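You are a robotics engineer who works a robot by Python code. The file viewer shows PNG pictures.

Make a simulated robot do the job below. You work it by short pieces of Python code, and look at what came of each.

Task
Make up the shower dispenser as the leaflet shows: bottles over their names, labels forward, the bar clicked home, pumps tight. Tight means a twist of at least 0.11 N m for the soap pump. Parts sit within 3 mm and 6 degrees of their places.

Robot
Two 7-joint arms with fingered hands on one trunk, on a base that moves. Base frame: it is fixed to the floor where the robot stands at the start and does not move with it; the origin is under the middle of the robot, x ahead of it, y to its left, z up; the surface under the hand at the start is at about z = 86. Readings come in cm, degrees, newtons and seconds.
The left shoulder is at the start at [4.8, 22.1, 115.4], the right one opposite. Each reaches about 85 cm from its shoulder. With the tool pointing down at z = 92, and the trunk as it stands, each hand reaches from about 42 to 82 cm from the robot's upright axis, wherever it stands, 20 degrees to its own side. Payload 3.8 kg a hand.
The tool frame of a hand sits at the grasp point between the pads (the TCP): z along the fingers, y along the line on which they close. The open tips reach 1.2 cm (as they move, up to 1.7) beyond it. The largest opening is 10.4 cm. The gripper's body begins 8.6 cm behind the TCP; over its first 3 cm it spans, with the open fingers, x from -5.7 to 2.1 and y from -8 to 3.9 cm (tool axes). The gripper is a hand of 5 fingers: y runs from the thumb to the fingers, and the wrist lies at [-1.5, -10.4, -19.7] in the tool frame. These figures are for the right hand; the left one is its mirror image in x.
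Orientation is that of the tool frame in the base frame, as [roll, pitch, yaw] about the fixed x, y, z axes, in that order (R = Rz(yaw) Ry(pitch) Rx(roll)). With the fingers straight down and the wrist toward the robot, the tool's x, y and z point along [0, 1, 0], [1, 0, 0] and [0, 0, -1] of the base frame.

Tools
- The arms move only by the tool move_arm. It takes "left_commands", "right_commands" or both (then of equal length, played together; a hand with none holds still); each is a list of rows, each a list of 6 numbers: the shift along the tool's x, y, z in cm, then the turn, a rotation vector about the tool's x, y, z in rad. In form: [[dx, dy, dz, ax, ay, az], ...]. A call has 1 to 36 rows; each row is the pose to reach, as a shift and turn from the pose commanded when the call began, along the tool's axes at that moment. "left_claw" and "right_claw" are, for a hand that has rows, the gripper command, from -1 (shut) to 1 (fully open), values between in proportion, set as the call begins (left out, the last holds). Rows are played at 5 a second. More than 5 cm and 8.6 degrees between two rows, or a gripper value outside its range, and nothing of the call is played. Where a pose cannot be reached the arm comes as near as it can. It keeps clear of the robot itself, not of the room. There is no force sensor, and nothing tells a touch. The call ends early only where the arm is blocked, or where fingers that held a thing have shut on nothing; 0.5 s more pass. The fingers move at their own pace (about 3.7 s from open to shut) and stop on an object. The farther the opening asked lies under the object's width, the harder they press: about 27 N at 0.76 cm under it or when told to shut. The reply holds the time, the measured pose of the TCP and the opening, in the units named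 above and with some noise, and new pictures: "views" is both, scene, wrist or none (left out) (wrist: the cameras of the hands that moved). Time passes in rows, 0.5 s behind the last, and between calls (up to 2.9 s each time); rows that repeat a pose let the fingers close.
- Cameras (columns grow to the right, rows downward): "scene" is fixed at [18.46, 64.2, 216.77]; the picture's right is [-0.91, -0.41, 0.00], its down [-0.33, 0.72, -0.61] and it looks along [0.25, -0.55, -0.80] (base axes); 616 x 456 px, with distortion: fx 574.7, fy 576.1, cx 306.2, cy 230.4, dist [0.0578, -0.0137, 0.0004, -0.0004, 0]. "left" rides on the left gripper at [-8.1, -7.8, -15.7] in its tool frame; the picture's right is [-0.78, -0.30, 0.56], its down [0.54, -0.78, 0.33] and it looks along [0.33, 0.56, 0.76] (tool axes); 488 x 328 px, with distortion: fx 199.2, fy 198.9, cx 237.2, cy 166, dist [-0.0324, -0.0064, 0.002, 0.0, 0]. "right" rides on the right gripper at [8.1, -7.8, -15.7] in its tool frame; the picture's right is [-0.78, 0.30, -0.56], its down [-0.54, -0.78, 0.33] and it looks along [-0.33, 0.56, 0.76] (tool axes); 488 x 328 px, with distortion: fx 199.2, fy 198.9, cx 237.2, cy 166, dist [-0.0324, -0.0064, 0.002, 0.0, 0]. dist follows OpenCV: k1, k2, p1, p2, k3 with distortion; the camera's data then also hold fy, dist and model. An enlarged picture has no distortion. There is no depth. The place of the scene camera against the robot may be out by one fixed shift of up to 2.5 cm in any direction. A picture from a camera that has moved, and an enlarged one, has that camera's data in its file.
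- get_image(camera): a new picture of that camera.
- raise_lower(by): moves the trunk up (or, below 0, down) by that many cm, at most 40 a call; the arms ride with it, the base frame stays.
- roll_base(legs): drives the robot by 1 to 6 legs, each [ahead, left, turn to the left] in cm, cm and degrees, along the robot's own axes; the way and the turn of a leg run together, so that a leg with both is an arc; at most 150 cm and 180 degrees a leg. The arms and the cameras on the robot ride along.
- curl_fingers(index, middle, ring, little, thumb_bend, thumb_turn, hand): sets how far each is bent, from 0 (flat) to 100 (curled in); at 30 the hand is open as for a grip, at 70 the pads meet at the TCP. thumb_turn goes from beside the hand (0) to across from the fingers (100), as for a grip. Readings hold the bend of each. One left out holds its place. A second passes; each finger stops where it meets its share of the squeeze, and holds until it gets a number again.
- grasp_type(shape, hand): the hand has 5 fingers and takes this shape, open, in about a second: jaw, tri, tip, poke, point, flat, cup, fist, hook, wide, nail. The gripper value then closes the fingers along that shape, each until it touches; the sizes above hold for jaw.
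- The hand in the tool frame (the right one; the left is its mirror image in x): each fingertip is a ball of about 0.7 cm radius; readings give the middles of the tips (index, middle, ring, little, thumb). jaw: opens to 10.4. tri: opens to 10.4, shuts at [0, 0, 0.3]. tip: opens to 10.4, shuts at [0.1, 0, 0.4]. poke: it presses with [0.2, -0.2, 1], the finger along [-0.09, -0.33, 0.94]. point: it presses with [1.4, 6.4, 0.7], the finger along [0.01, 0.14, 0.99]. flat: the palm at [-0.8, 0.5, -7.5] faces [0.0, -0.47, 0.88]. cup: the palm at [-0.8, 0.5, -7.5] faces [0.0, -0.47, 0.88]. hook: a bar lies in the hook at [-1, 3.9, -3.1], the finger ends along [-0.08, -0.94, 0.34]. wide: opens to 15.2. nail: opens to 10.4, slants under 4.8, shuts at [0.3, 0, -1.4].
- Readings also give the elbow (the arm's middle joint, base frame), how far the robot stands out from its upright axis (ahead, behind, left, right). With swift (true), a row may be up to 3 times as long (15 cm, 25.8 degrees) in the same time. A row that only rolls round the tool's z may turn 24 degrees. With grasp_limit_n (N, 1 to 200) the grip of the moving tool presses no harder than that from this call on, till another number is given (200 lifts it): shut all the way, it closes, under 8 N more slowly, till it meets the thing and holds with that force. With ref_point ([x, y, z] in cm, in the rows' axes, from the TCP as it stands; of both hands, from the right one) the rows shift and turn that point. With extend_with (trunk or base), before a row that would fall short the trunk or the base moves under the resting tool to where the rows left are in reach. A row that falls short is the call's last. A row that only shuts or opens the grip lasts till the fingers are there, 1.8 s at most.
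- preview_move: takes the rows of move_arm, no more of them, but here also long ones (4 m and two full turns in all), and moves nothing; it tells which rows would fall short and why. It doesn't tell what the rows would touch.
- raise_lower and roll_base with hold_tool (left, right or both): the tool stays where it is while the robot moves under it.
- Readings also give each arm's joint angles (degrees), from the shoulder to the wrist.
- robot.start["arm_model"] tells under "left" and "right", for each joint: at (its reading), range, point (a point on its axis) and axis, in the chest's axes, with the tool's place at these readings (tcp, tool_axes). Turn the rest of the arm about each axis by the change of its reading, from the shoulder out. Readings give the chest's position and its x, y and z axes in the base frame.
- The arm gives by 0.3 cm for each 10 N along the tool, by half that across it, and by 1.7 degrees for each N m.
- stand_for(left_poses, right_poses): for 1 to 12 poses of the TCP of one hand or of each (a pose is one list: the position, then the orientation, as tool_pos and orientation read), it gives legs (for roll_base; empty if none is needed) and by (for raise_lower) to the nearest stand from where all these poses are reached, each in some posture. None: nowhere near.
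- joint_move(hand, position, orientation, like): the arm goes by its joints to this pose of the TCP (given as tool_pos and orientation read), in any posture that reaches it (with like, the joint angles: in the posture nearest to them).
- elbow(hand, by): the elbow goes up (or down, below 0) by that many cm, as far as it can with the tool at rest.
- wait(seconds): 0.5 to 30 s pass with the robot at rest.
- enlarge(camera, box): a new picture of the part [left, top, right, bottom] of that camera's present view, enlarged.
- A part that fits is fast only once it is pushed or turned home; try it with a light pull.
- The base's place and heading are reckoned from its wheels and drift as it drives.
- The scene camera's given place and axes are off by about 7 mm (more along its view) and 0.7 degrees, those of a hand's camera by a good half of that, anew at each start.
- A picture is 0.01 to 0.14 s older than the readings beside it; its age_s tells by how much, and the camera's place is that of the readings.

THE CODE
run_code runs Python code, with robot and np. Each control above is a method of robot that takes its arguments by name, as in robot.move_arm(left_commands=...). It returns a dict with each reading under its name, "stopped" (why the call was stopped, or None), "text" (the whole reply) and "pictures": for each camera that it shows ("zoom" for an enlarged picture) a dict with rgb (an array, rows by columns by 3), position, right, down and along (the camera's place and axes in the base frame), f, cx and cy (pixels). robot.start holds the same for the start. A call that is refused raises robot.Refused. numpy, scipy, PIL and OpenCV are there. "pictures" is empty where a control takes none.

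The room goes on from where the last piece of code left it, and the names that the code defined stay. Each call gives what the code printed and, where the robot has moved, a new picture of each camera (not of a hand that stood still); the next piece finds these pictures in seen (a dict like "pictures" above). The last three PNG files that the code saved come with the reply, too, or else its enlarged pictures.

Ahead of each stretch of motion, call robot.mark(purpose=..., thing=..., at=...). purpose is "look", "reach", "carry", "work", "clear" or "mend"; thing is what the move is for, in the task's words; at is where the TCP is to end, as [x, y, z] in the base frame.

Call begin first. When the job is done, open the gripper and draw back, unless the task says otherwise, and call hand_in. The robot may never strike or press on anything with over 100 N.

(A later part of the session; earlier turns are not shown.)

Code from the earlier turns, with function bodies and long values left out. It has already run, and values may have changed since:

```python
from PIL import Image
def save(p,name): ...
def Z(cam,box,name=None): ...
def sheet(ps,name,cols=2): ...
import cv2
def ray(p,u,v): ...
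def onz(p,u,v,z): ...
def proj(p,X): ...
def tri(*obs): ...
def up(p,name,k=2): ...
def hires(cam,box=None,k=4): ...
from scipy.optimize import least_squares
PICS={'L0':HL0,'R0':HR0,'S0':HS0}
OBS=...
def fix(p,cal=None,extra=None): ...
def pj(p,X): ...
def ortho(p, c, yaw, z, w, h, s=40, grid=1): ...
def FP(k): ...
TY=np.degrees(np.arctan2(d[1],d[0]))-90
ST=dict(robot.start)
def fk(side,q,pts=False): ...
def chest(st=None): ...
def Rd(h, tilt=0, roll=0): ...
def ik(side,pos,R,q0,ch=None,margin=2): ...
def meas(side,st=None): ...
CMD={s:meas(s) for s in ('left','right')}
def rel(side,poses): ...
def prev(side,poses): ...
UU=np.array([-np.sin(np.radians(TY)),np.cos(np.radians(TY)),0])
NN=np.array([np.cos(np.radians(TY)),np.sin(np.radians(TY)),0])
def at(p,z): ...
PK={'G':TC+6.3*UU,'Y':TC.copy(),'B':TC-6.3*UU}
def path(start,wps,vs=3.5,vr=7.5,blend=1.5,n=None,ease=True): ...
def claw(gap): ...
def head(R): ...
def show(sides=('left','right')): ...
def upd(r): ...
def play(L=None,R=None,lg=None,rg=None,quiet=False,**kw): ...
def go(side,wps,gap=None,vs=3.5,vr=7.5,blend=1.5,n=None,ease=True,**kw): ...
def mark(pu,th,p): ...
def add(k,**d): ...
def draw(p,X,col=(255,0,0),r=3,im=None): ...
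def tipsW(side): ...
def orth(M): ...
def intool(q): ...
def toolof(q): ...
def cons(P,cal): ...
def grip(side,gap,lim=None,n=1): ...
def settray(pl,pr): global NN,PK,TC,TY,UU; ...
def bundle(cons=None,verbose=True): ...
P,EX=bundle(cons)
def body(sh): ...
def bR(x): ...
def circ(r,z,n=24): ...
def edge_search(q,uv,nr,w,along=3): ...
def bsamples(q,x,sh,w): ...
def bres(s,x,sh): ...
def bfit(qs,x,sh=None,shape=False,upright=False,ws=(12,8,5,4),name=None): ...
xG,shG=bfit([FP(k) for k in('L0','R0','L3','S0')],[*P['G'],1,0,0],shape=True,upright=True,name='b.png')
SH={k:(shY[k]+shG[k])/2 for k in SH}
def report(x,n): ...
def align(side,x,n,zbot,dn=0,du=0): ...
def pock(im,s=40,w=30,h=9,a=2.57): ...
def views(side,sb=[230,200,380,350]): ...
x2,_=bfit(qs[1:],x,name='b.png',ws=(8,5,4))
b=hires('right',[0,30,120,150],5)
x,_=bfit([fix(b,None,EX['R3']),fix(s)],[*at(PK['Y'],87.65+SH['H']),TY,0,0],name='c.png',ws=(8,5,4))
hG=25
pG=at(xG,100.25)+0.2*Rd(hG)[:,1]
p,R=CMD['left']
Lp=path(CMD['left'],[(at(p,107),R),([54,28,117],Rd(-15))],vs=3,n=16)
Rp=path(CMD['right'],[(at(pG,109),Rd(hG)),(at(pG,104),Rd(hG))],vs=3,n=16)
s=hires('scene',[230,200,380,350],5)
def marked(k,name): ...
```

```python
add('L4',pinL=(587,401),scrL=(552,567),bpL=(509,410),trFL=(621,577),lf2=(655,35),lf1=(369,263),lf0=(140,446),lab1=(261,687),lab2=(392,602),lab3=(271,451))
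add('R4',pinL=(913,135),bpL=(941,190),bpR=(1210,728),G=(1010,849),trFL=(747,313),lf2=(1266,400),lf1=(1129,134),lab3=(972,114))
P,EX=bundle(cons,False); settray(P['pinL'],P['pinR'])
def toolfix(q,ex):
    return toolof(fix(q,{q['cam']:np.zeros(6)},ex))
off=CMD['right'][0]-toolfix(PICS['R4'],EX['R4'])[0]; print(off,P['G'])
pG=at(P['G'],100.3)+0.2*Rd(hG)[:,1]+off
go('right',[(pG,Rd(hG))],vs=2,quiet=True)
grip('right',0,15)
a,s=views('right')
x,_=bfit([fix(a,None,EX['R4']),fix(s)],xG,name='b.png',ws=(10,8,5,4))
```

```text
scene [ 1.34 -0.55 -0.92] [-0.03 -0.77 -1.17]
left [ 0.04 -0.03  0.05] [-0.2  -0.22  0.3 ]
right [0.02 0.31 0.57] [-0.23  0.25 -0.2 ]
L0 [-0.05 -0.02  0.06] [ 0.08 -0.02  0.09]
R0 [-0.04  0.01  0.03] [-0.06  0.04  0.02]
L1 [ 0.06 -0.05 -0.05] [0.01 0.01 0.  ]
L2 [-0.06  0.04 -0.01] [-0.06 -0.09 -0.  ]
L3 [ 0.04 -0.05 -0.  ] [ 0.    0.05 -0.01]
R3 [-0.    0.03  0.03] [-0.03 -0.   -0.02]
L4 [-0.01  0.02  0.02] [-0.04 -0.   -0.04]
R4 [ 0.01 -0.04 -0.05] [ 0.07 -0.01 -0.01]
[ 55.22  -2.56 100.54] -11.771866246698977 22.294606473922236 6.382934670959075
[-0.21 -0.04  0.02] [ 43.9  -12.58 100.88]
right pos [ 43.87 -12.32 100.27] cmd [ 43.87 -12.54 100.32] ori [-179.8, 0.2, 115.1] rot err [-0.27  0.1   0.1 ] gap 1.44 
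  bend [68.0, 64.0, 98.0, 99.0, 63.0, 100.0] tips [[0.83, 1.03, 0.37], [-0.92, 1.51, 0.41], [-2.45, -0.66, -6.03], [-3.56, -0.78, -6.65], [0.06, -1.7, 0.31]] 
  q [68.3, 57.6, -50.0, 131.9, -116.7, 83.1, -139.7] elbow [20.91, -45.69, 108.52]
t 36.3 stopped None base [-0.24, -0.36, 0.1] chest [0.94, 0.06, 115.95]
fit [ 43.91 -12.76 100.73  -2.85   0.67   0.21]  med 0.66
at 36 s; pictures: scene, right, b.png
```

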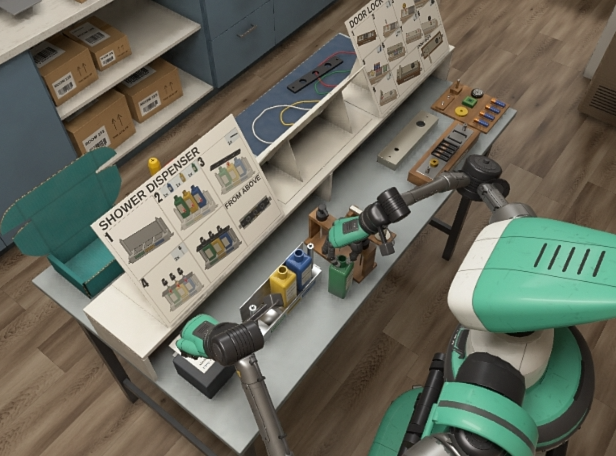

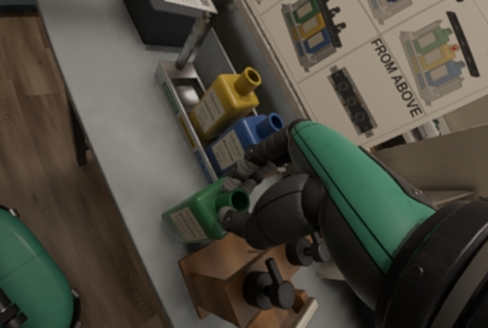

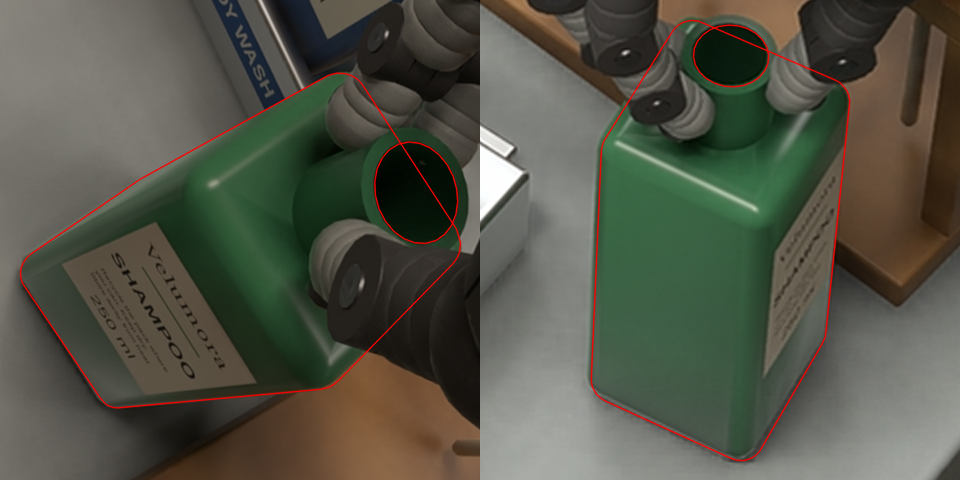

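```python
x[2]=100.9; x[4:]=0
w=align('right',x,'G',90.7); p,R=CMD['right']
mark('carry','green shampoo bottle',at(PK['G'],101.4))
go('right',[(at(p,103.5),R),(at(w[0]-7.5*NN-0.5*UU,105.2),w[1]),(at(w[0]-4*NN,105),w[1]),(w[0]-0.3*NN,w[1])],vs=2.2,blend=1.5)
def bbest(qs,x0,name=None,upright=False,N=5):
    import io,contextlib
    rs=np.random.RandomState(1); out=[]
    for i in range(N):
        st=np.array(x0)+(rs.randn(6)*[.12,.12,.12,2.5,1.2,1.2] if i else 0); f=io.StringIO()
        with contextlib.redirect_stdout(f): x,_=bfit(qs,st,ws=(14,10,6,4),upright=upright)
        out.append((float(f.getvalue().split('med')[1]),x))
    out.sort(key=lambda t:t[0]); print([o[0] for o in out])
    return bfit(qs,out[0][1],ws=(5,4),name=name,upright=upright)[0]
a,s=views('right'); b=hires('left',[340,45,460,170],5); print(b['position']-PICS['L4']['position'])
x=bbest([fix(b,None,EX['L4']),fix(s)],[*at(PK['G']-0.3*NN,90.6+SH['H']),TY,0,0],name='c.png'); report(x,'G')
x2=bfit([fix(a)],x,name='b.png')[0]; report(x2,'G')
```

```text
right pos [ 56.4    3.99 104.66] cmd [ 56.23   3.98 104.61] ori [-179.9, 0.2, 105.9] rot err [-0.22  0.04 -0.18] gap 1.37 
  bend [69.0, 64.0, 100.0, 100.0, 63.0, 100.0] tips [[0.91, 0.9, 0.41], [-0.78, 1.45, 0.43], [-2.54, -0.42, -6.45], [-3.71, -0.6, -7.05], [0.16, -1.6, 0.33]] 
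  q [88.4, 16.2, -63.9, 89.9, -128.8, 89.3, -132.3] elbow [33.74, -27.86, 112.02]
t 40.0 stopped None base [-0.24, -0.36, 0.1] chest [0.96, 0.06, 115.91]
[-0.05  0.12  0.08]
[0.43, 0.48, 0.49, 0.54, 0.79]
fit [ 56.1    3.97 105.56 -13.2    0.77   0.82]  med 0.51
top n,u -0.47269375655260926 0.1859310840596212 z 105.56082395328083 | bottom n,u -0.6621793116405696 0.39783034185257954 z 91.07705019727457 | yaw -1.4236472354650065
fit [ 56.33   3.77 105.31 -13.46   0.53   1.01]  med 0.4
top n,u -0.2083229886886409 0.037082929128332 z 105.30554662259212 | bottom n,u -0.33500115197211205 0.29696505115487987 z 90.82186883648359 | yaw -1.6883205310918754
at 40 s; pictures: scene, right, c.png, b.png
```

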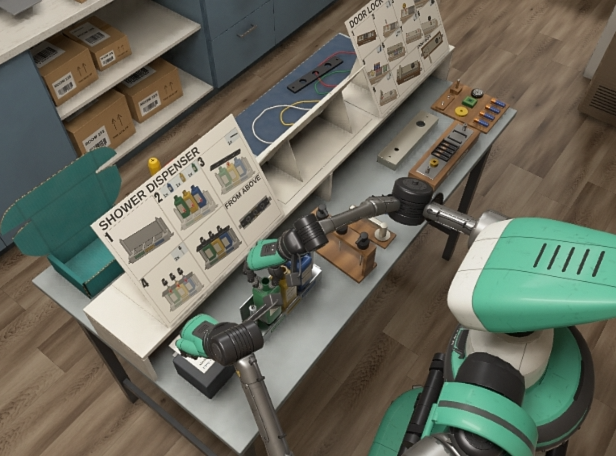

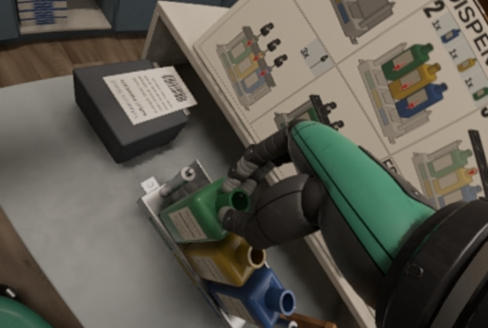

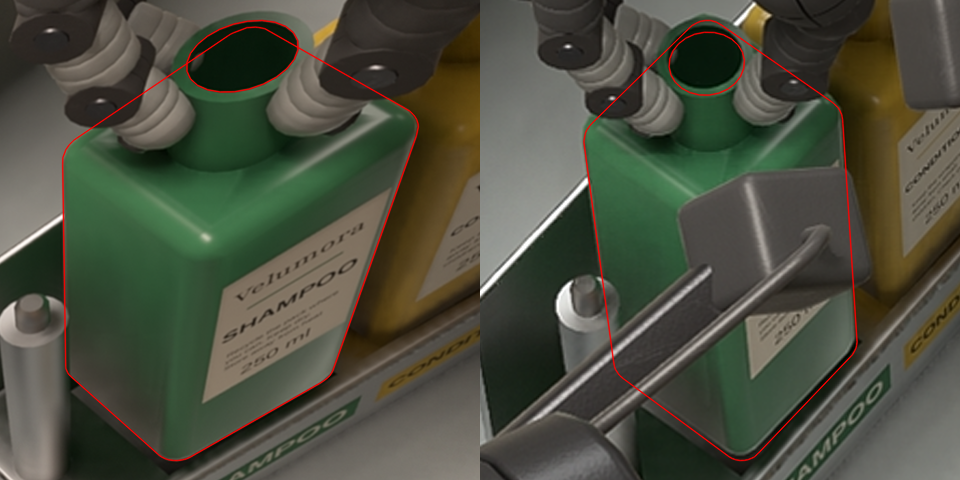

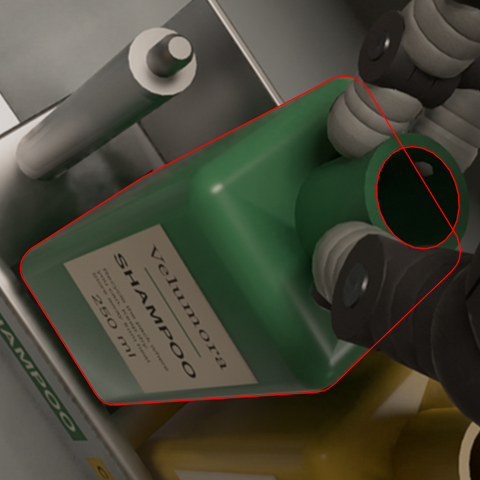

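```python
def reg(q,pts,sp=0.15,sr=0.002):
    X=np.array([P[n] if isinstance(n,str) else n for n,_ in pts]); uv=np.array([u for _,u in pts],float)
    o=least_squares(lambda e:np.concatenate([(pj(fix(q,None,e),X)-uv).ravel()/1.2,e[:3]/sp,e[3:]/sr]),np.zeros(6),loss='soft_l1',f_scale=2)
    print('reg',o.x[:3],np.degrees(o.x[3:]),'res',(o.fun[:-6]*1.2).round(1)); r=fix(q,None,o.x); r['ex']=o.x; return r
def track(q,k,names,hw=22,sr=16):
    ref=PICS[k]; g0=cv2.cvtColor(ref['rgb'],cv2.COLOR_RGB2GRAY); g1=cv2.cvtColor(q['rgb'],cv2.COLOR_RGB2GRAY); s=q['f']/ref['f']; out=[]
    for n in names:
        u0=pj(FP(k),P[n])[0]; u1=pj(fix(q,None,EX[k]),P[n])[0]
        if not(hw+sr<u1[0]<g1.shape[1]-hw-sr and hw+sr<u1[1]<g1.shape[0]-hw-sr): continue
        T=cv2.warpAffine(g0,np.array([[2*s,0,2*hw-2*s*u0[0]],[0,2*s,2*hw-2*s*u0[1]]]),(4*hw+1,4*hw+1),flags=cv2.INTER_CUBIC)
        m=2*(hw+sr); I=cv2.warpAffine(g1,np.array([[2.,0,m-2*u1[0]],[0,2.,m-2*u1[1]]]),(2*m+1,2*m+1),flags=cv2.INTER_CUBIC)
        _,v,_,l=cv2.minMaxLoc(cv2.matchTemplate(I,T,cv2.TM_CCOEFF_NORMED))
        if v>0.8: out.append((n,u1+(np.array(l)-2*sr)/2))
    return out
b=hires('left',[250,45,460,200],5); bq=reg(b,track(b,'L4',['pinL','scrL','bpL','trFL','lf2','lf1','lf0','lab1','lab2','lab3']))
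x=bbest([bq,fix(s)],x2,name='c.png'); report(x,'G')
a=hires('right',[100,70,330,328],4); save(a,'a.png')
print({n:pj(fix(a),P[n])[0].round() for n in ['pinL','scrL','bpL','trFL','lab1','lab2','lab3','lf0','lf1']})
```

```text
reg [ 0.05 -0.13  0.11] [ 0.02  0.01 -0.1 ] res [-0.2 -0.6 -0.3  0.  -0.5  0.3  0.3  0.   0.4  0.4  0.3 -0.4  0.2 -0.1]
[0.28, 0.3, 0.41, 0.43, 0.57]
fit [ 56.25   3.79 105.52 -13.16   0.73   0.82]  med 0.47
top n,u -0.28547026431329386 0.04451796888151515 z 105.51504885927434 | bottom n,u -0.4641824987083991 0.2551654622082168 z 91.03111990829393 | yaw -1.3866614472229308
{'pinL': array([402., 422.]), 'scrL': array([235., 475.]), 'bpL': array([424., 376.]), 'trFL': array([197., 530.]), 'lab1': array([32., 35.]), 'lab2': array([164., 231.]), 'lab3': array([423., 149.]), 'lf0': array([430., -90.]), 'lf1': array([637., 232.])}
at 40 s; pictures: c.png, a.png
```

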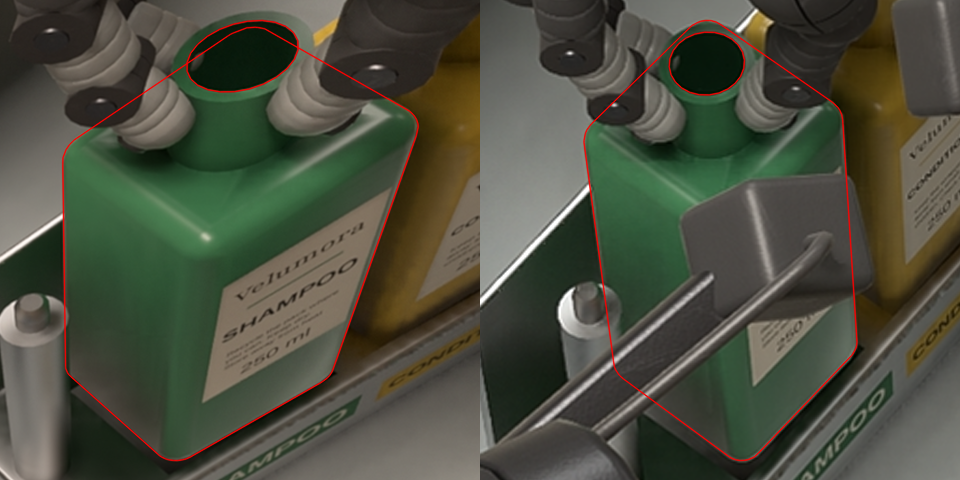

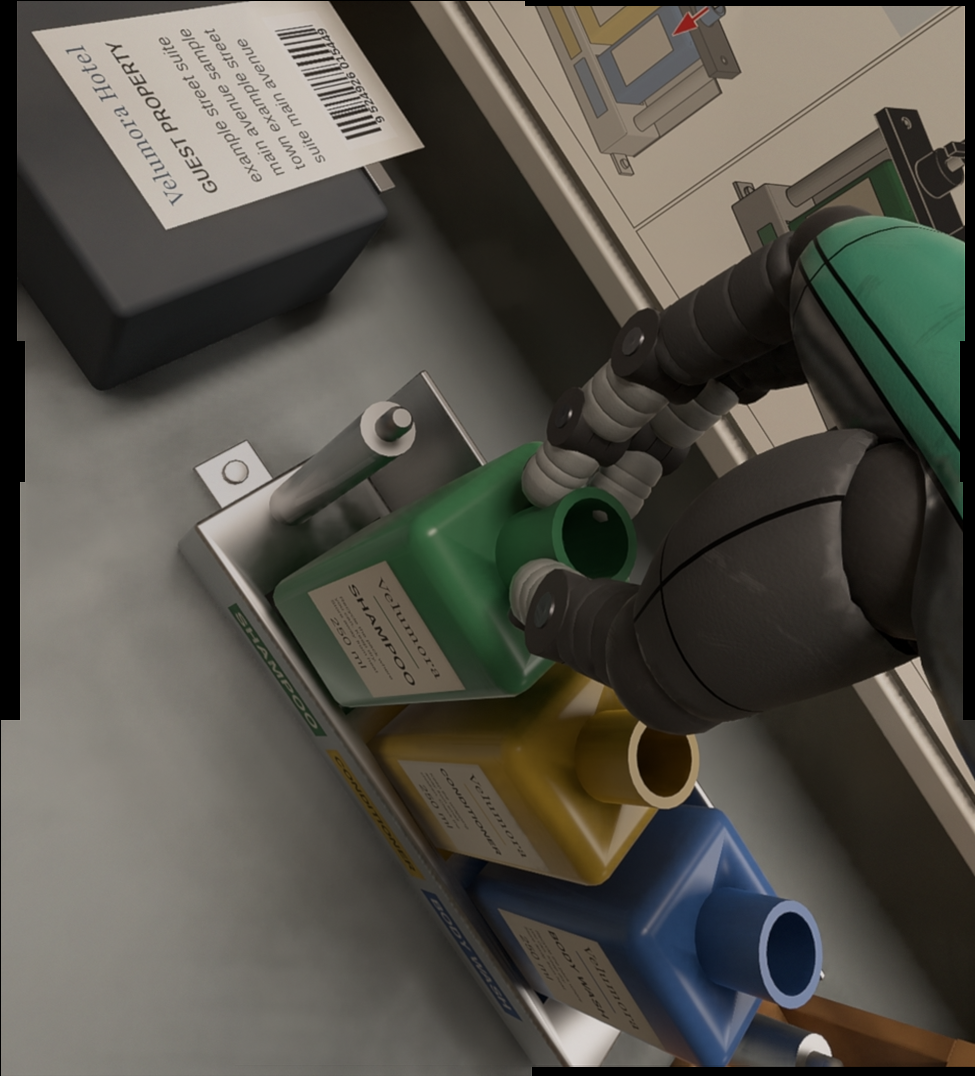

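```python
PICS['R5']=a
add('R5',pinL=(401,418),scrL=(236,471),bpL=(424,371),trFL=(197,525),lab1=(32,32),lab2=(165,229),lab3=(424,147),lf1=(636,230))
aq=reg(a,[(n,o['R5']) for n,o in OBS.items() if 'R5' in o]); EX['R5']=aq['ex']
x=bfit([aq,bq,fix(s)],x,ws=(8,5,4))[0]; report(x,'G')
go('right',[align('right',x,'G',90.3)],n=2)
a=hires('right',[100,70,330,328],4); aq=reg(a,track(a,'R5',['pinL','scrL','bpL','trFL','lf1','lab1','lab2','lab3']))
b=hires('left',[250,45,460,200],5); bq=reg(b,track(b,'L4',['pinL','scrL','bpL','trFL','lf2','lf1','lf0','lab1','lab2','lab3']))
s=hires('scene',[230,230,350,320],5)
x=bbest([aq,bq,fix(s)],[*at(PK['G'],90.3+SH['H']),TY,0,0],name='c.png',N=3); report(x,'G')
```

```text
reg [ 0.04  0.09 -0.08] [-0.05 -0.02 -0.03] res [ 0.9 -0.3 -0.5  0.4 -0.4  1.7 -0.2  0.7  0.1 -1.2  1.3  0.5 -0.7 -1.1 -0.7 -0.4]
fit [ 56.33   3.64 105.27 -13.18   0.89   1.01]  med 0.5
top n,u -0.18427202181777008 -0.09146823078510893 z 105.26978635304454 | bottom n,u -0.4038538033256592 0.1705791693530506 z 90.78725814532037 | yaw -1.4056935715596452
right pos [ 56.61   4.02 103.99] cmd [ 56.43   4.01 104.12] ori [179.5, 1.2, 107.5] rot err [ 0.18 -0.17  0.02] gap 1.37 
  bend [69.0, 64.0, 100.0, 100.0, 63.0, 100.0] tips [[0.91, 0.9, 0.41], [-0.78, 1.45, 0.43], [-2.54, -0.42, -6.45], [-3.71, -0.6, -7.05], [0.16, -1.6, 0.33]] 
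  q [88.1, 16.5, -64.8, 90.2, -129.4, 88.0, -133.8] elbow [33.32, -28.03, 111.79]
t 40.8 stopped None base [-0.24, -0.36, 0.1] chest [0.96, 0.05, 115.91]
reg [ 0.12 -0.09  0.01] [0.03 0.04 0.02] res [-0.1  0.3 -0.1 -0.1  0.6  0.4  0.3 -0.6 -0.  -0.3 -0.5 -0.5  0.2  0.5]
reg [ 0.03 -0.11  0.09] [ 0.02  0.01 -0.11] res [-0.  -0.6  0.1 -0.  -0.6  0.3  0.3  0.5  0.2  0.2  0.1 -0.6  0.1 -0.1]
[0.48, 0.5, 0.75]
fit [ 56.49   3.7  104.73 -11.68  -0.38   0.28]  med 0.49
top n,u -0.03488636039571604 0.004491953747823905 z 104.73258599882197 | bottom n,u 0.062000451328451174 0.07456328569604158 z 90.24651644078213 | yaw 0.09050311120181753
at 41 s; pictures: scene, right, c.png
```

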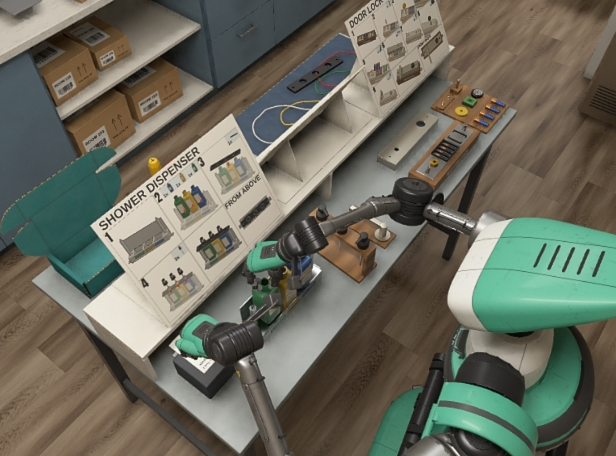

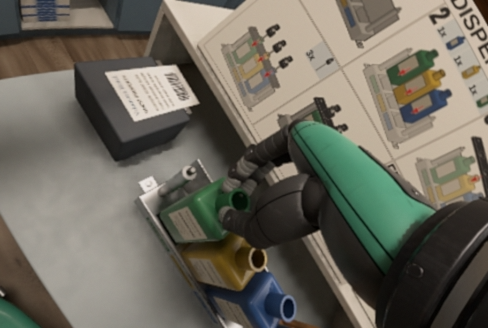

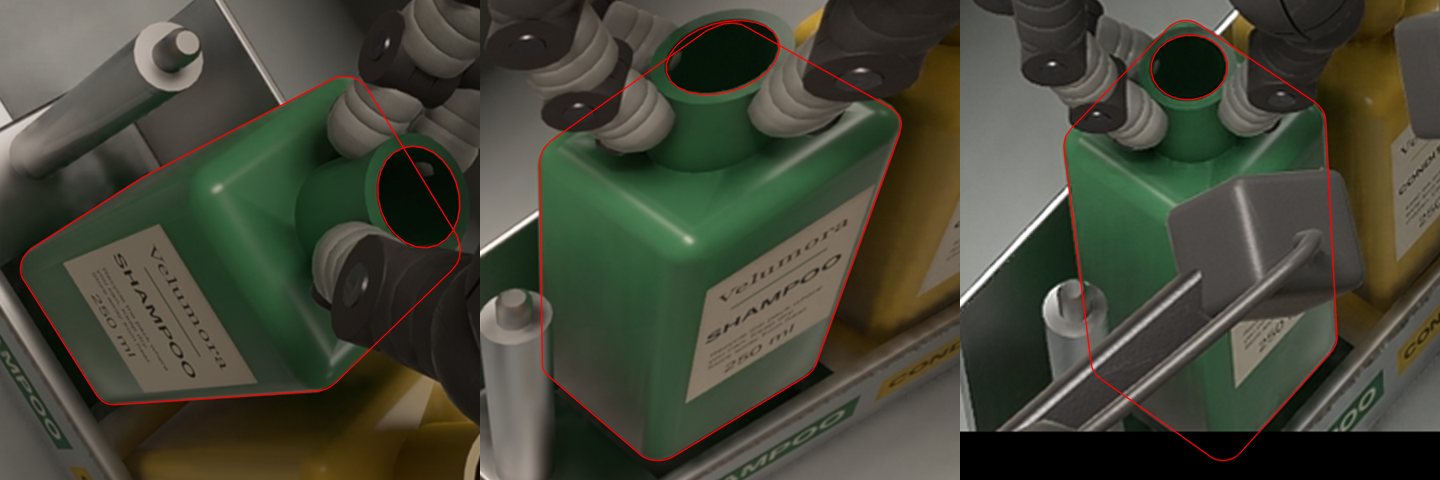

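```python
p,R=CMD['right']; d=-0.03*NN-0.05*UU
go('right',[(p+d+[0,0,-2.6],R)],vs=0.7)
b=hires('left',[250,45,460,200],5); bq=reg(b,track(b,'L4',['pinL','scrL','bpL','trFL','lf2','lf1','lf0','lab1','lab2','lab3']))
a=hires('right',[100,70,330,328],4); s=hires('scene',[230,230,350,330],5)
x=bfit([fix(a,None,aq['ex']),bq,fix(s)],[*at(PK['G'],87.65+SH['H']),TY,0,0],name='c.png',ws=(8,5,4))[0]; report(x,'G')
SF=hires('scene',None,2.5); save(SF,'a.png')
Image.fromarray(ortho(fix(SF),[40,-90],TY,0,360,300,3,grid=20)).save('b.png')
```

```text
right pos [ 56.43   3.95 101.47] cmd [ 56.39   3.97 101.52] ori [179.5, 1.3, 107.5] rot err [ 0.09 -0.2   0.02] gap 1.37 
  bend [69.0, 64.0, 100.0, 100.0, 63.0, 100.0] tips [[0.91, 0.9, 0.41], [-0.78, 1.45, 0.43], [-2.54, -0.42, -6.45], [-3.71, -0.6, -7.05], [0.16, -1.6, 0.33]] 
  q [84.7, 17.0, -65.4, 91.5, -132.1, 86.6, -133.1] elbow [33.22, -28.02, 110.37]
t 42.5 stopped None base [-0.24, -0.36, 0.1] chest [0.83, 0.02, 116.03]
reg [ 0.06 -0.12  0.13] [ 0.02  0.01 -0.1 ] res [-0.1 -0.8 -0.1  0.2 -0.5  0.3  0.2  0.2  0.3  0.2  0.3 -0.7  0.2  0.2]
fit [ 56.24   3.98 102.54 -12.88  -1.17  -0.3 ]  med 0.89
top n,u -0.3367009940894299 0.22257590000258165 z 102.53900670701753 | bottom n,u -0.04216838539764437 0.14090266431492912 z 88.05566840705349 | yaw -1.1090175100871615
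at 42 s; pictures: scene, right, c.png, a.png, b.png
```

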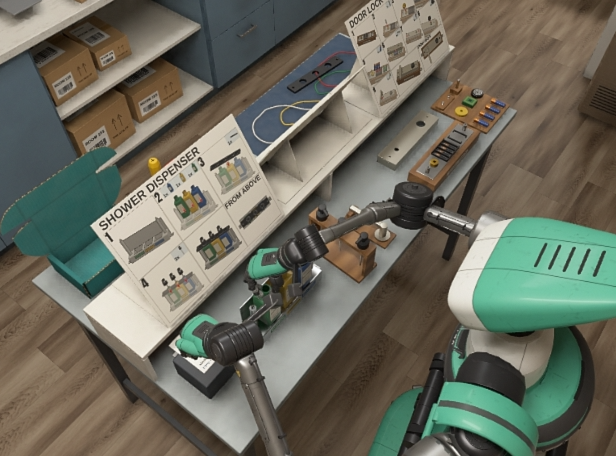

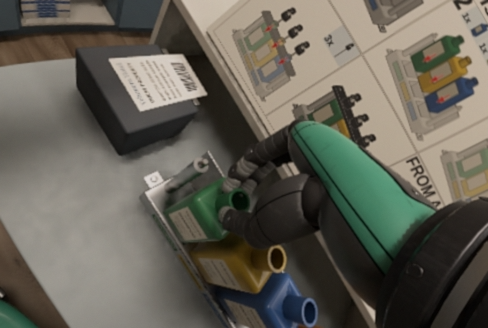

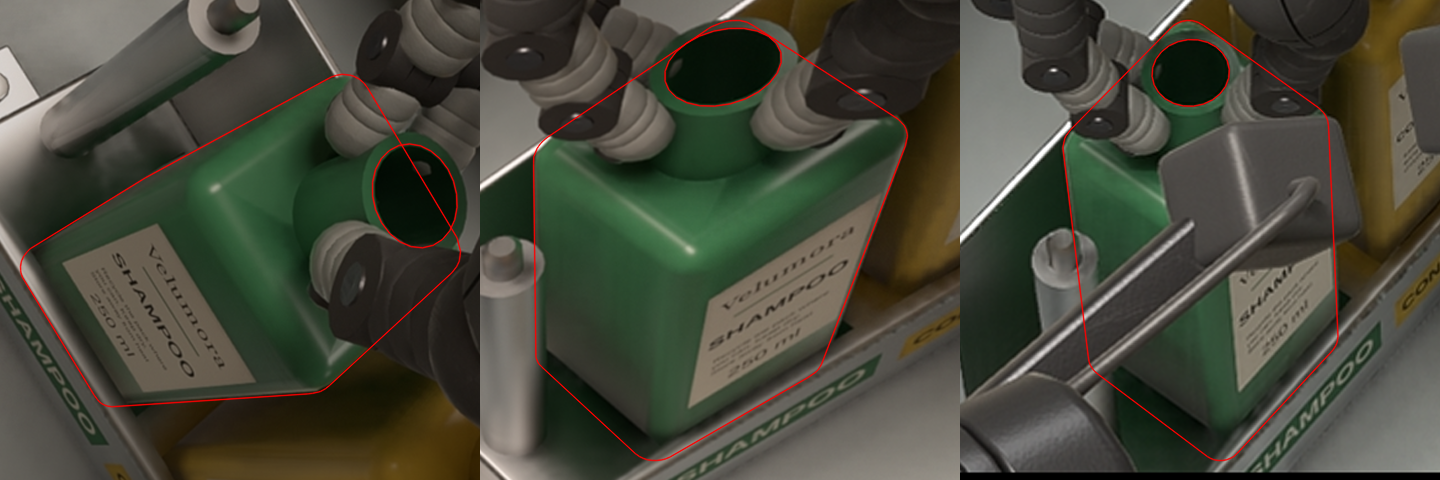

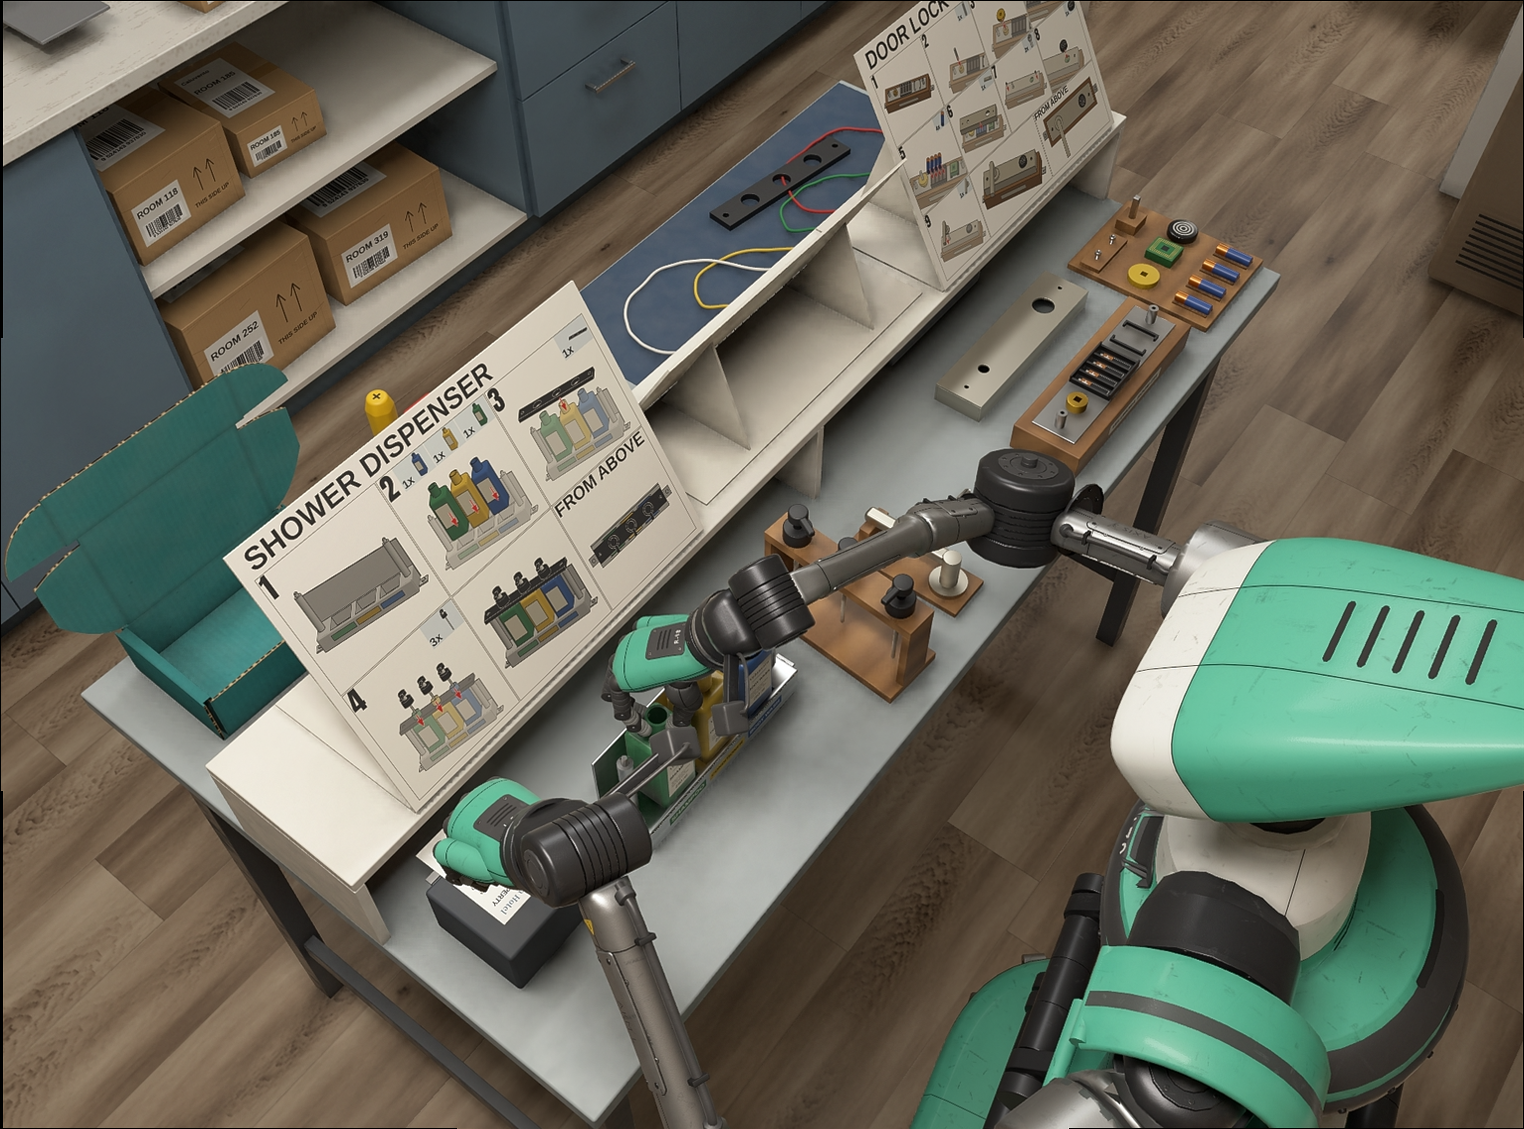

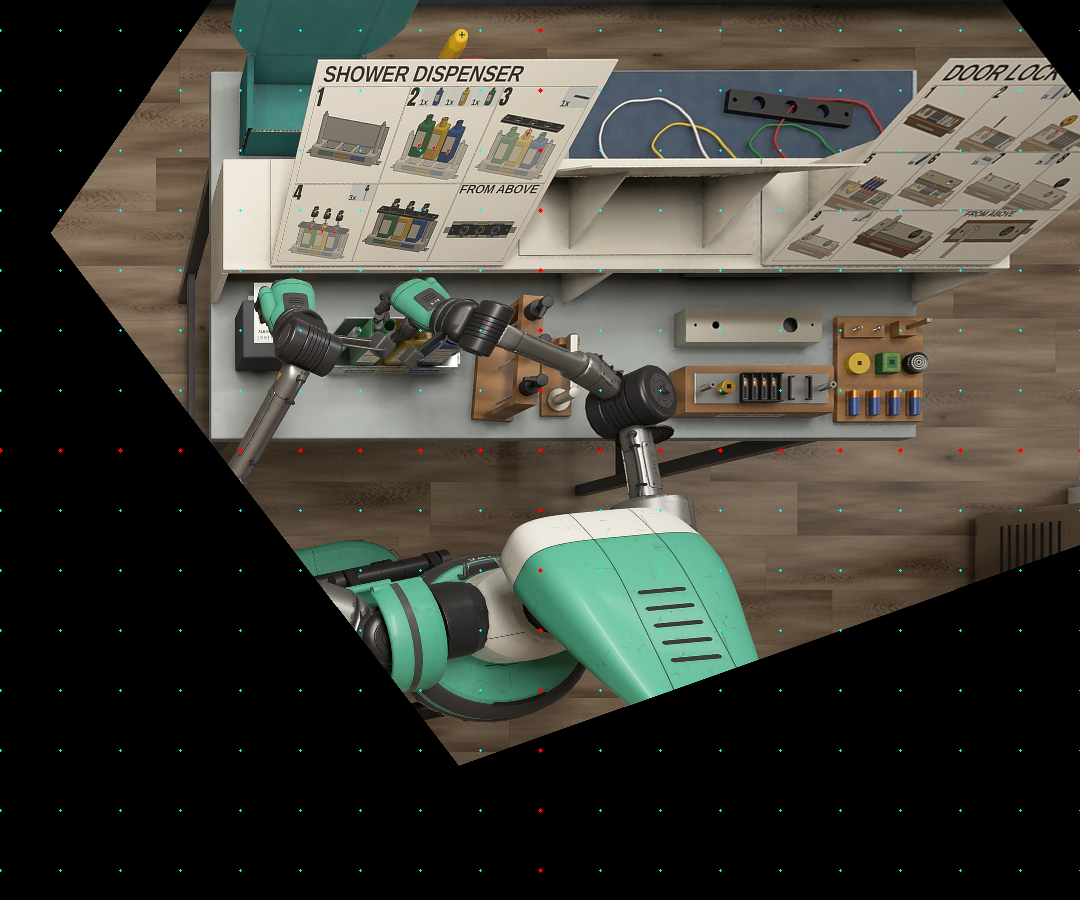

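```python
mark('clear','green shampoo bottle',[42,-20,116])
grip('right',4.6)
def nu(X): return np.array([X@NN,X@UU,X[2]])
q=fix(SF)
for n,uv,z in (('NL',(596,1122),86.5),('NR',(1279,274),86.5),('FL',(82,692),86.5),('FR',(840,82),86.5),('legNR',(1108,645),0),('legFL',(330,997),0),('appl',(1429,274),0),('appl2',(1523,315),0),('white',(1440,192),0),('cab',(535,222),0),('cab2',(830,3),0),('shelfR',(1126,116),100),('shelfBL',(206,767),100),('lfBR',(1116,130),100.3),('lfBL',(945,290),100.3),('hL',(727,214),87.6),('hR',(836,146),87.6)):
    X=onz(q,*uv,z); print(n,X,nu(X))
print('base front',onz(FP('L0'),1130,915,12),onz(FP('L0'),745,1030,12),onz(FP('R0'),325,1150,12),onz(FP('R0'),400,1250,12),onz(FP('R0'),30,1057,25))
print('sorter',nu(tri((FP('R0'),1066,198),(q,636,385))[0]))
SB=hires('scene',[270,40,360,110],6); Image.fromarray(ortho(fix(SB),(onz(q,727,214,87.6)+onz(q,836,146,87.6))/2,TY,87.6,30,14,40)).save('a.png')
print(prev('left',[([40,24,116],Rd(-15))])); print(prev('right',[([54,2,108],Rd(18)),([42,-20,116],Rd(20))]))
for pos,h in (([64,-12,88],36),([64,-18,88],36),([62,-5,88],45),([62,-5,88],55)):
    qq=np.array(ST['right_joint angles'])
    for t in np.linspace(0,1,6): qq,e=ik('right',np.array([42,-20,116])*(1-t)+t*np.array(pos),Rd(20*(1-t)+t*h),qq)
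    print(pos,h,qq.round(),e)
```

```text
right pos [ 56.43   3.95 101.49] cmd [ 56.39   3.97 101.52] ori [179.5, 1.3, 107.5] rot err [ 0.09 -0.2   0.02] gap 4.59 
  bend [52.0, 52.0, 96.0, 97.0, 52.0, 100.0] tips [[0.93, 3.03, 0.4], [-0.93, 2.99, 0.41], [-2.52, -0.79, -5.57], [-3.75, -0.84, -6.38], [-0.02, -3.01, 0.29]] 
  q [84.7, 17.0, -65.3, 91.5, -132.1, 86.6, -133.1] elbow [33.22, -28.02, 110.37]
t 44.2 stopped None base [-0.24, -0.36, 0.1] chest [0.83, 0.02, 116.03]
NL [46.63 35.29 86.5 ] [38.45 44.06 86.5 ]
NR [  18.37 -103.26   86.5 ] [ 39.05 -97.34  86.5 ]
FL [118.9   20.01  86.5 ] [112.32  43.85  86.5 ]
FR [  90.2  -117.91   86.5 ] [112.36 -97.02  86.5 ]
legNR [ 23.53 -98.38  -0.  ] [ 43.1  -91.51  -0.  ]
legFL [112.6  18.    0. ] [106.56  40.59   0.  ]
appl [ -11.47 -228.06   -0.  ] [  35.3 -225.6   -0. ]
appl2 [ -32.59 -223.27    0.  ] [  13.65 -225.22    0.  ]
white [  -8.63 -259.13    0.  ] [  44.41 -255.45    0.  ]
cab [ 180.14 -155.62    0.  ] [ 208.1 -115.6    0. ]
cab2 [ 155.45 -269.87    0.  ] [ 207.24 -232.48    0.  ]
shelfR [  44.53 -108.98  100.  ] [ 65.83 -97.61 100.  ]
shelfBL [ 92.33  25.92 100.  ] [ 85.1   44.21 100.  ]
lfBR [  44.76 -104.94  100.3 ] [ 65.23 -93.6  100.3 ]
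lfBL [ 53.95 -65.26 100.3 ] [ 66.12 -52.88 100.3 ]
hL [ 91.23 -80.63  87.6 ] [105.76 -60.32  87.6 ]
hR [  83.69 -101.49   87.6 ] [102.64 -82.28  87.6 ]
base front [ 21.61 -19.38  12.  ] [21.73 17.85 12.  ] [ 21.41 -16.53  12.  ] [ 15.45 -28.16  12.  ] [23.3   5.24 25.  ]
sorter [ 75.68  -7.95 115.01]
every row is in reach
left fingertips at the last pose, as now bent (base frame): [[42.5, 22.4, 115.6], [42.9, 24.0, 115.6], [39.9, 26.6, 121.6], [40.1, 27.8, 122.2], [37.0, 24.8, 115.7]]
every row is in reach
right fingertips at the last pose, as now bent (base frame): [[44.6, -18.1, 115.6], [45.2, -19.7, 115.6], [42.2, -22.5, 121.6], [42.6, -23.7, 122.3], [39.1, -21.0, 115.7]]
[64, -12, 88] 36 [ 102.   37. -110.   79.  -90.   37. -170.] 0.8601213082607208
[64, -18, 88] 36 [ 107.   43. -116.   84.  -90.   33. -170.] 2.626396480310046
[62, -5, 88] 45 [ 103.   30. -111.   81.  -90.   36. -170.] 1.4523764668390136
[62, -5, 88] 55 [ 109.   30. -120.   87.  -90.   29. -170.] 4.973430236691732
at 44 s; pictures: scene, right, a.png
```

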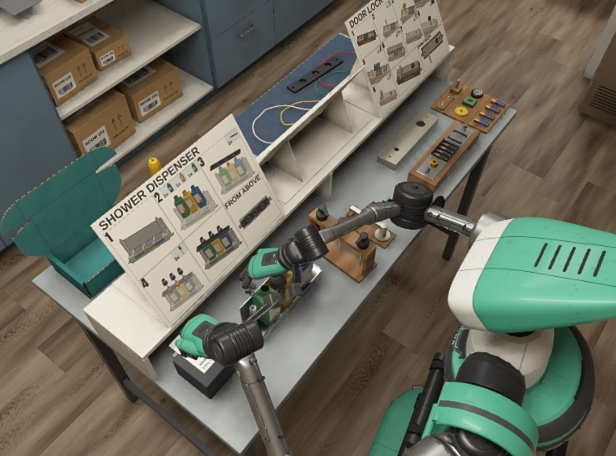

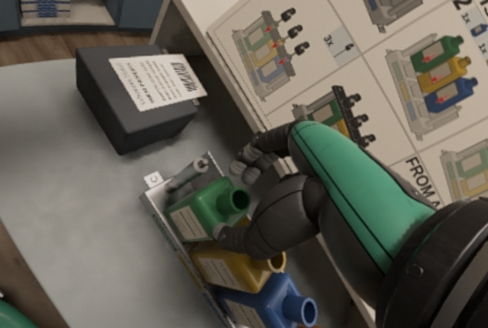

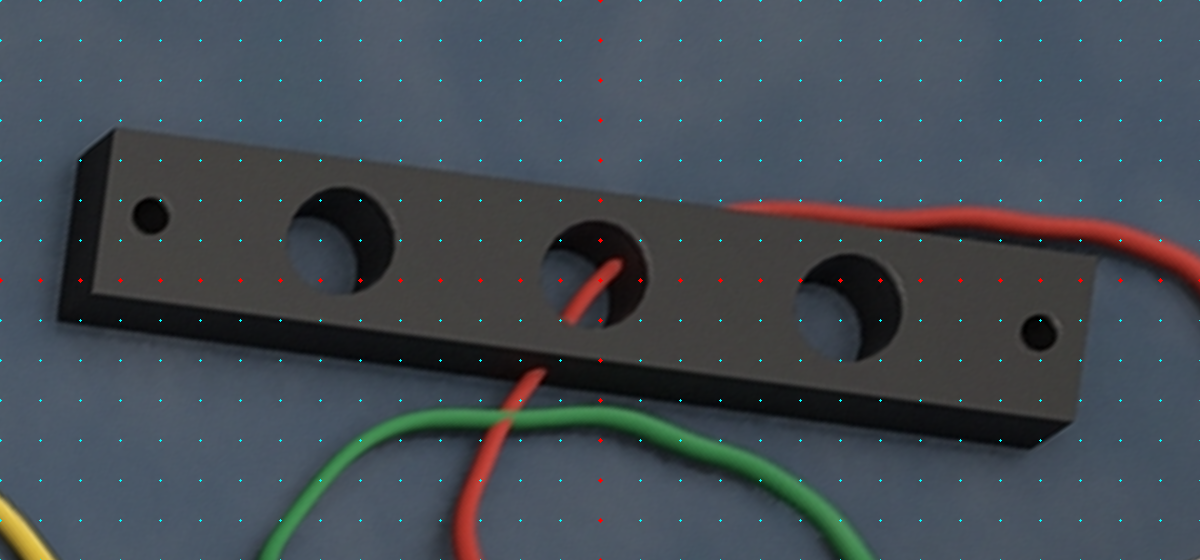

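```python
p,R=CMD['right']
Rp=path(CMD['right'],[(at(p,108),R),([40,-20,116],Rd(20))],vs=3.2,n=14)
Lp=path(CMD['left'],[([40,25,116],Rd(-15))],n=14)
play(L=Lp,R=Rp,rg=6.2)
s=hires('scene',[230,200,380,350],5); b=hires('left',[280,20,488,170],4); a=hires('right',[0,0,200,180],4)
XB={}
for n in 'GYB':
    XB[n]=bfit([fix(a),fix(b),fix(s)],[*at(PK[n],87.65+SH['H']),TY,0,0],ws=(8,5,4),upright=True)[0]; report(XB[n],n)
save(s,'a.png'); save(b,'b.png'); save(a,'c.png'); PICS['L6']=b; PICS['R6']=a
for pos,h in (([52,-5,88],21),([54,-2,88],26),([52,-10,88],15),([56,0,88],30)):
    qq=np.array(ST['right_joint angles'])
    for t in np.linspace(0,1,6): qq,e=ik('right',np.array([40,-20,116])*(1-t)+t*np.array(pos),Rd(20*(1-t)+t*h),qq)
    print(pos,h,qq.round(),e,prev('right',[(at(pos,100),Rd(h)),(pos,Rd(h))]).split('\n')[0])
```

```text
left pos [ 39.83  24.86 116.08] cmd [ 40.  25. 116.] ori [179.8, 0.2, 75.2] rot err [-0.24 -0.14  0.2 ] gap 4.35 
  bend [53.0, 53.0, 95.0, 96.0, 53.0, 100.0] tips [[-0.9, 2.89, 0.37], [0.82, 2.89, 0.43], [2.43, -0.65, -5.65], [3.69, -0.89, -6.15], [0.0, -3.01, 0.34]] 
  q [95.8, 77.9, -46.9, 126.7, 93.6, -92.5, 34.4] elbow [13.05, 50.23, 116.88]
right pos [ 40.05 -19.99 116.1 ] cmd [ 40. -20. 116.] ori [179.9, 0.0, 110.2] rot err [ 0.03 -0.09  0.2 ] gap 5.99 
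  bend [46.0, 46.0, 95.0, 96.0, 47.0, 100.0] tips [[0.88, 3.85, 0.41], [-0.99, 3.82, 0.47], [-2.5, -0.75, -5.44], [-3.49, -0.8, -6.16], [0.01, -3.84, 0.27]] 
  q [85.5, 63.8, -34.7, 126.9, -91.9, 100.2, -142.6] elbow [19.57, -47.5, 114.68]
t 47.8 stopped None base [-0.24, -0.36, 0.1] chest [0.87, -0.01, 115.92]
fit [ 56.62   3.66 101.92 -12.39  -0.    -0.  ]  med 0.59
top n,u 0.10192303446294179 -0.008008519695807811 z 101.92097828956784 | bottom n,u 0.10219549405169477 -0.008044670055129403 z 87.43441526686729 | yaw -0.6183602408096274
fit [ 54.99  -2.61 102.17 -11.08   0.     0.  ]  med 0.63
top n,u -0.21096870333983397 -0.10266258703490351 z 102.1656243196867 | bottom n,u -0.21119484005723022 -0.10264707869708738 z 87.67906129615218 | yaw 0.6906867762435116
fit [ 53.91  -8.8  102.15 -11.35  -0.    -0.  ]  med 0.82
top n,u -0.011590070462878056 0.0014637276440369938 z 102.15040912457046 | bottom n,u -0.011412859277407275 0.0012424541468535454 z 87.66384610203643 | yaw 0.4220595402487355
[52, -5, 88] 21 [  64.   38.  -65.  110. -139.   73. -136.] 0.00016582877657895481 every row is in reach
[54, -2, 88] 26 [  67.   32.  -67.  102. -137.   71. -142.] 0.00019303503262009265 every row is in reach
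[52, -10, 88] 15 [  62.   45.  -63.  113. -139.   73. -133.] 0.00015727649977050282 every row is in reach
[56, 0, 88] 30 [  69.   28.  -67.   95. -134.   68. -148.] 0.00024247821078459737 every row is in reach
at 48 s; pictures: scene, right, left, a.png, b.png, c.png
```

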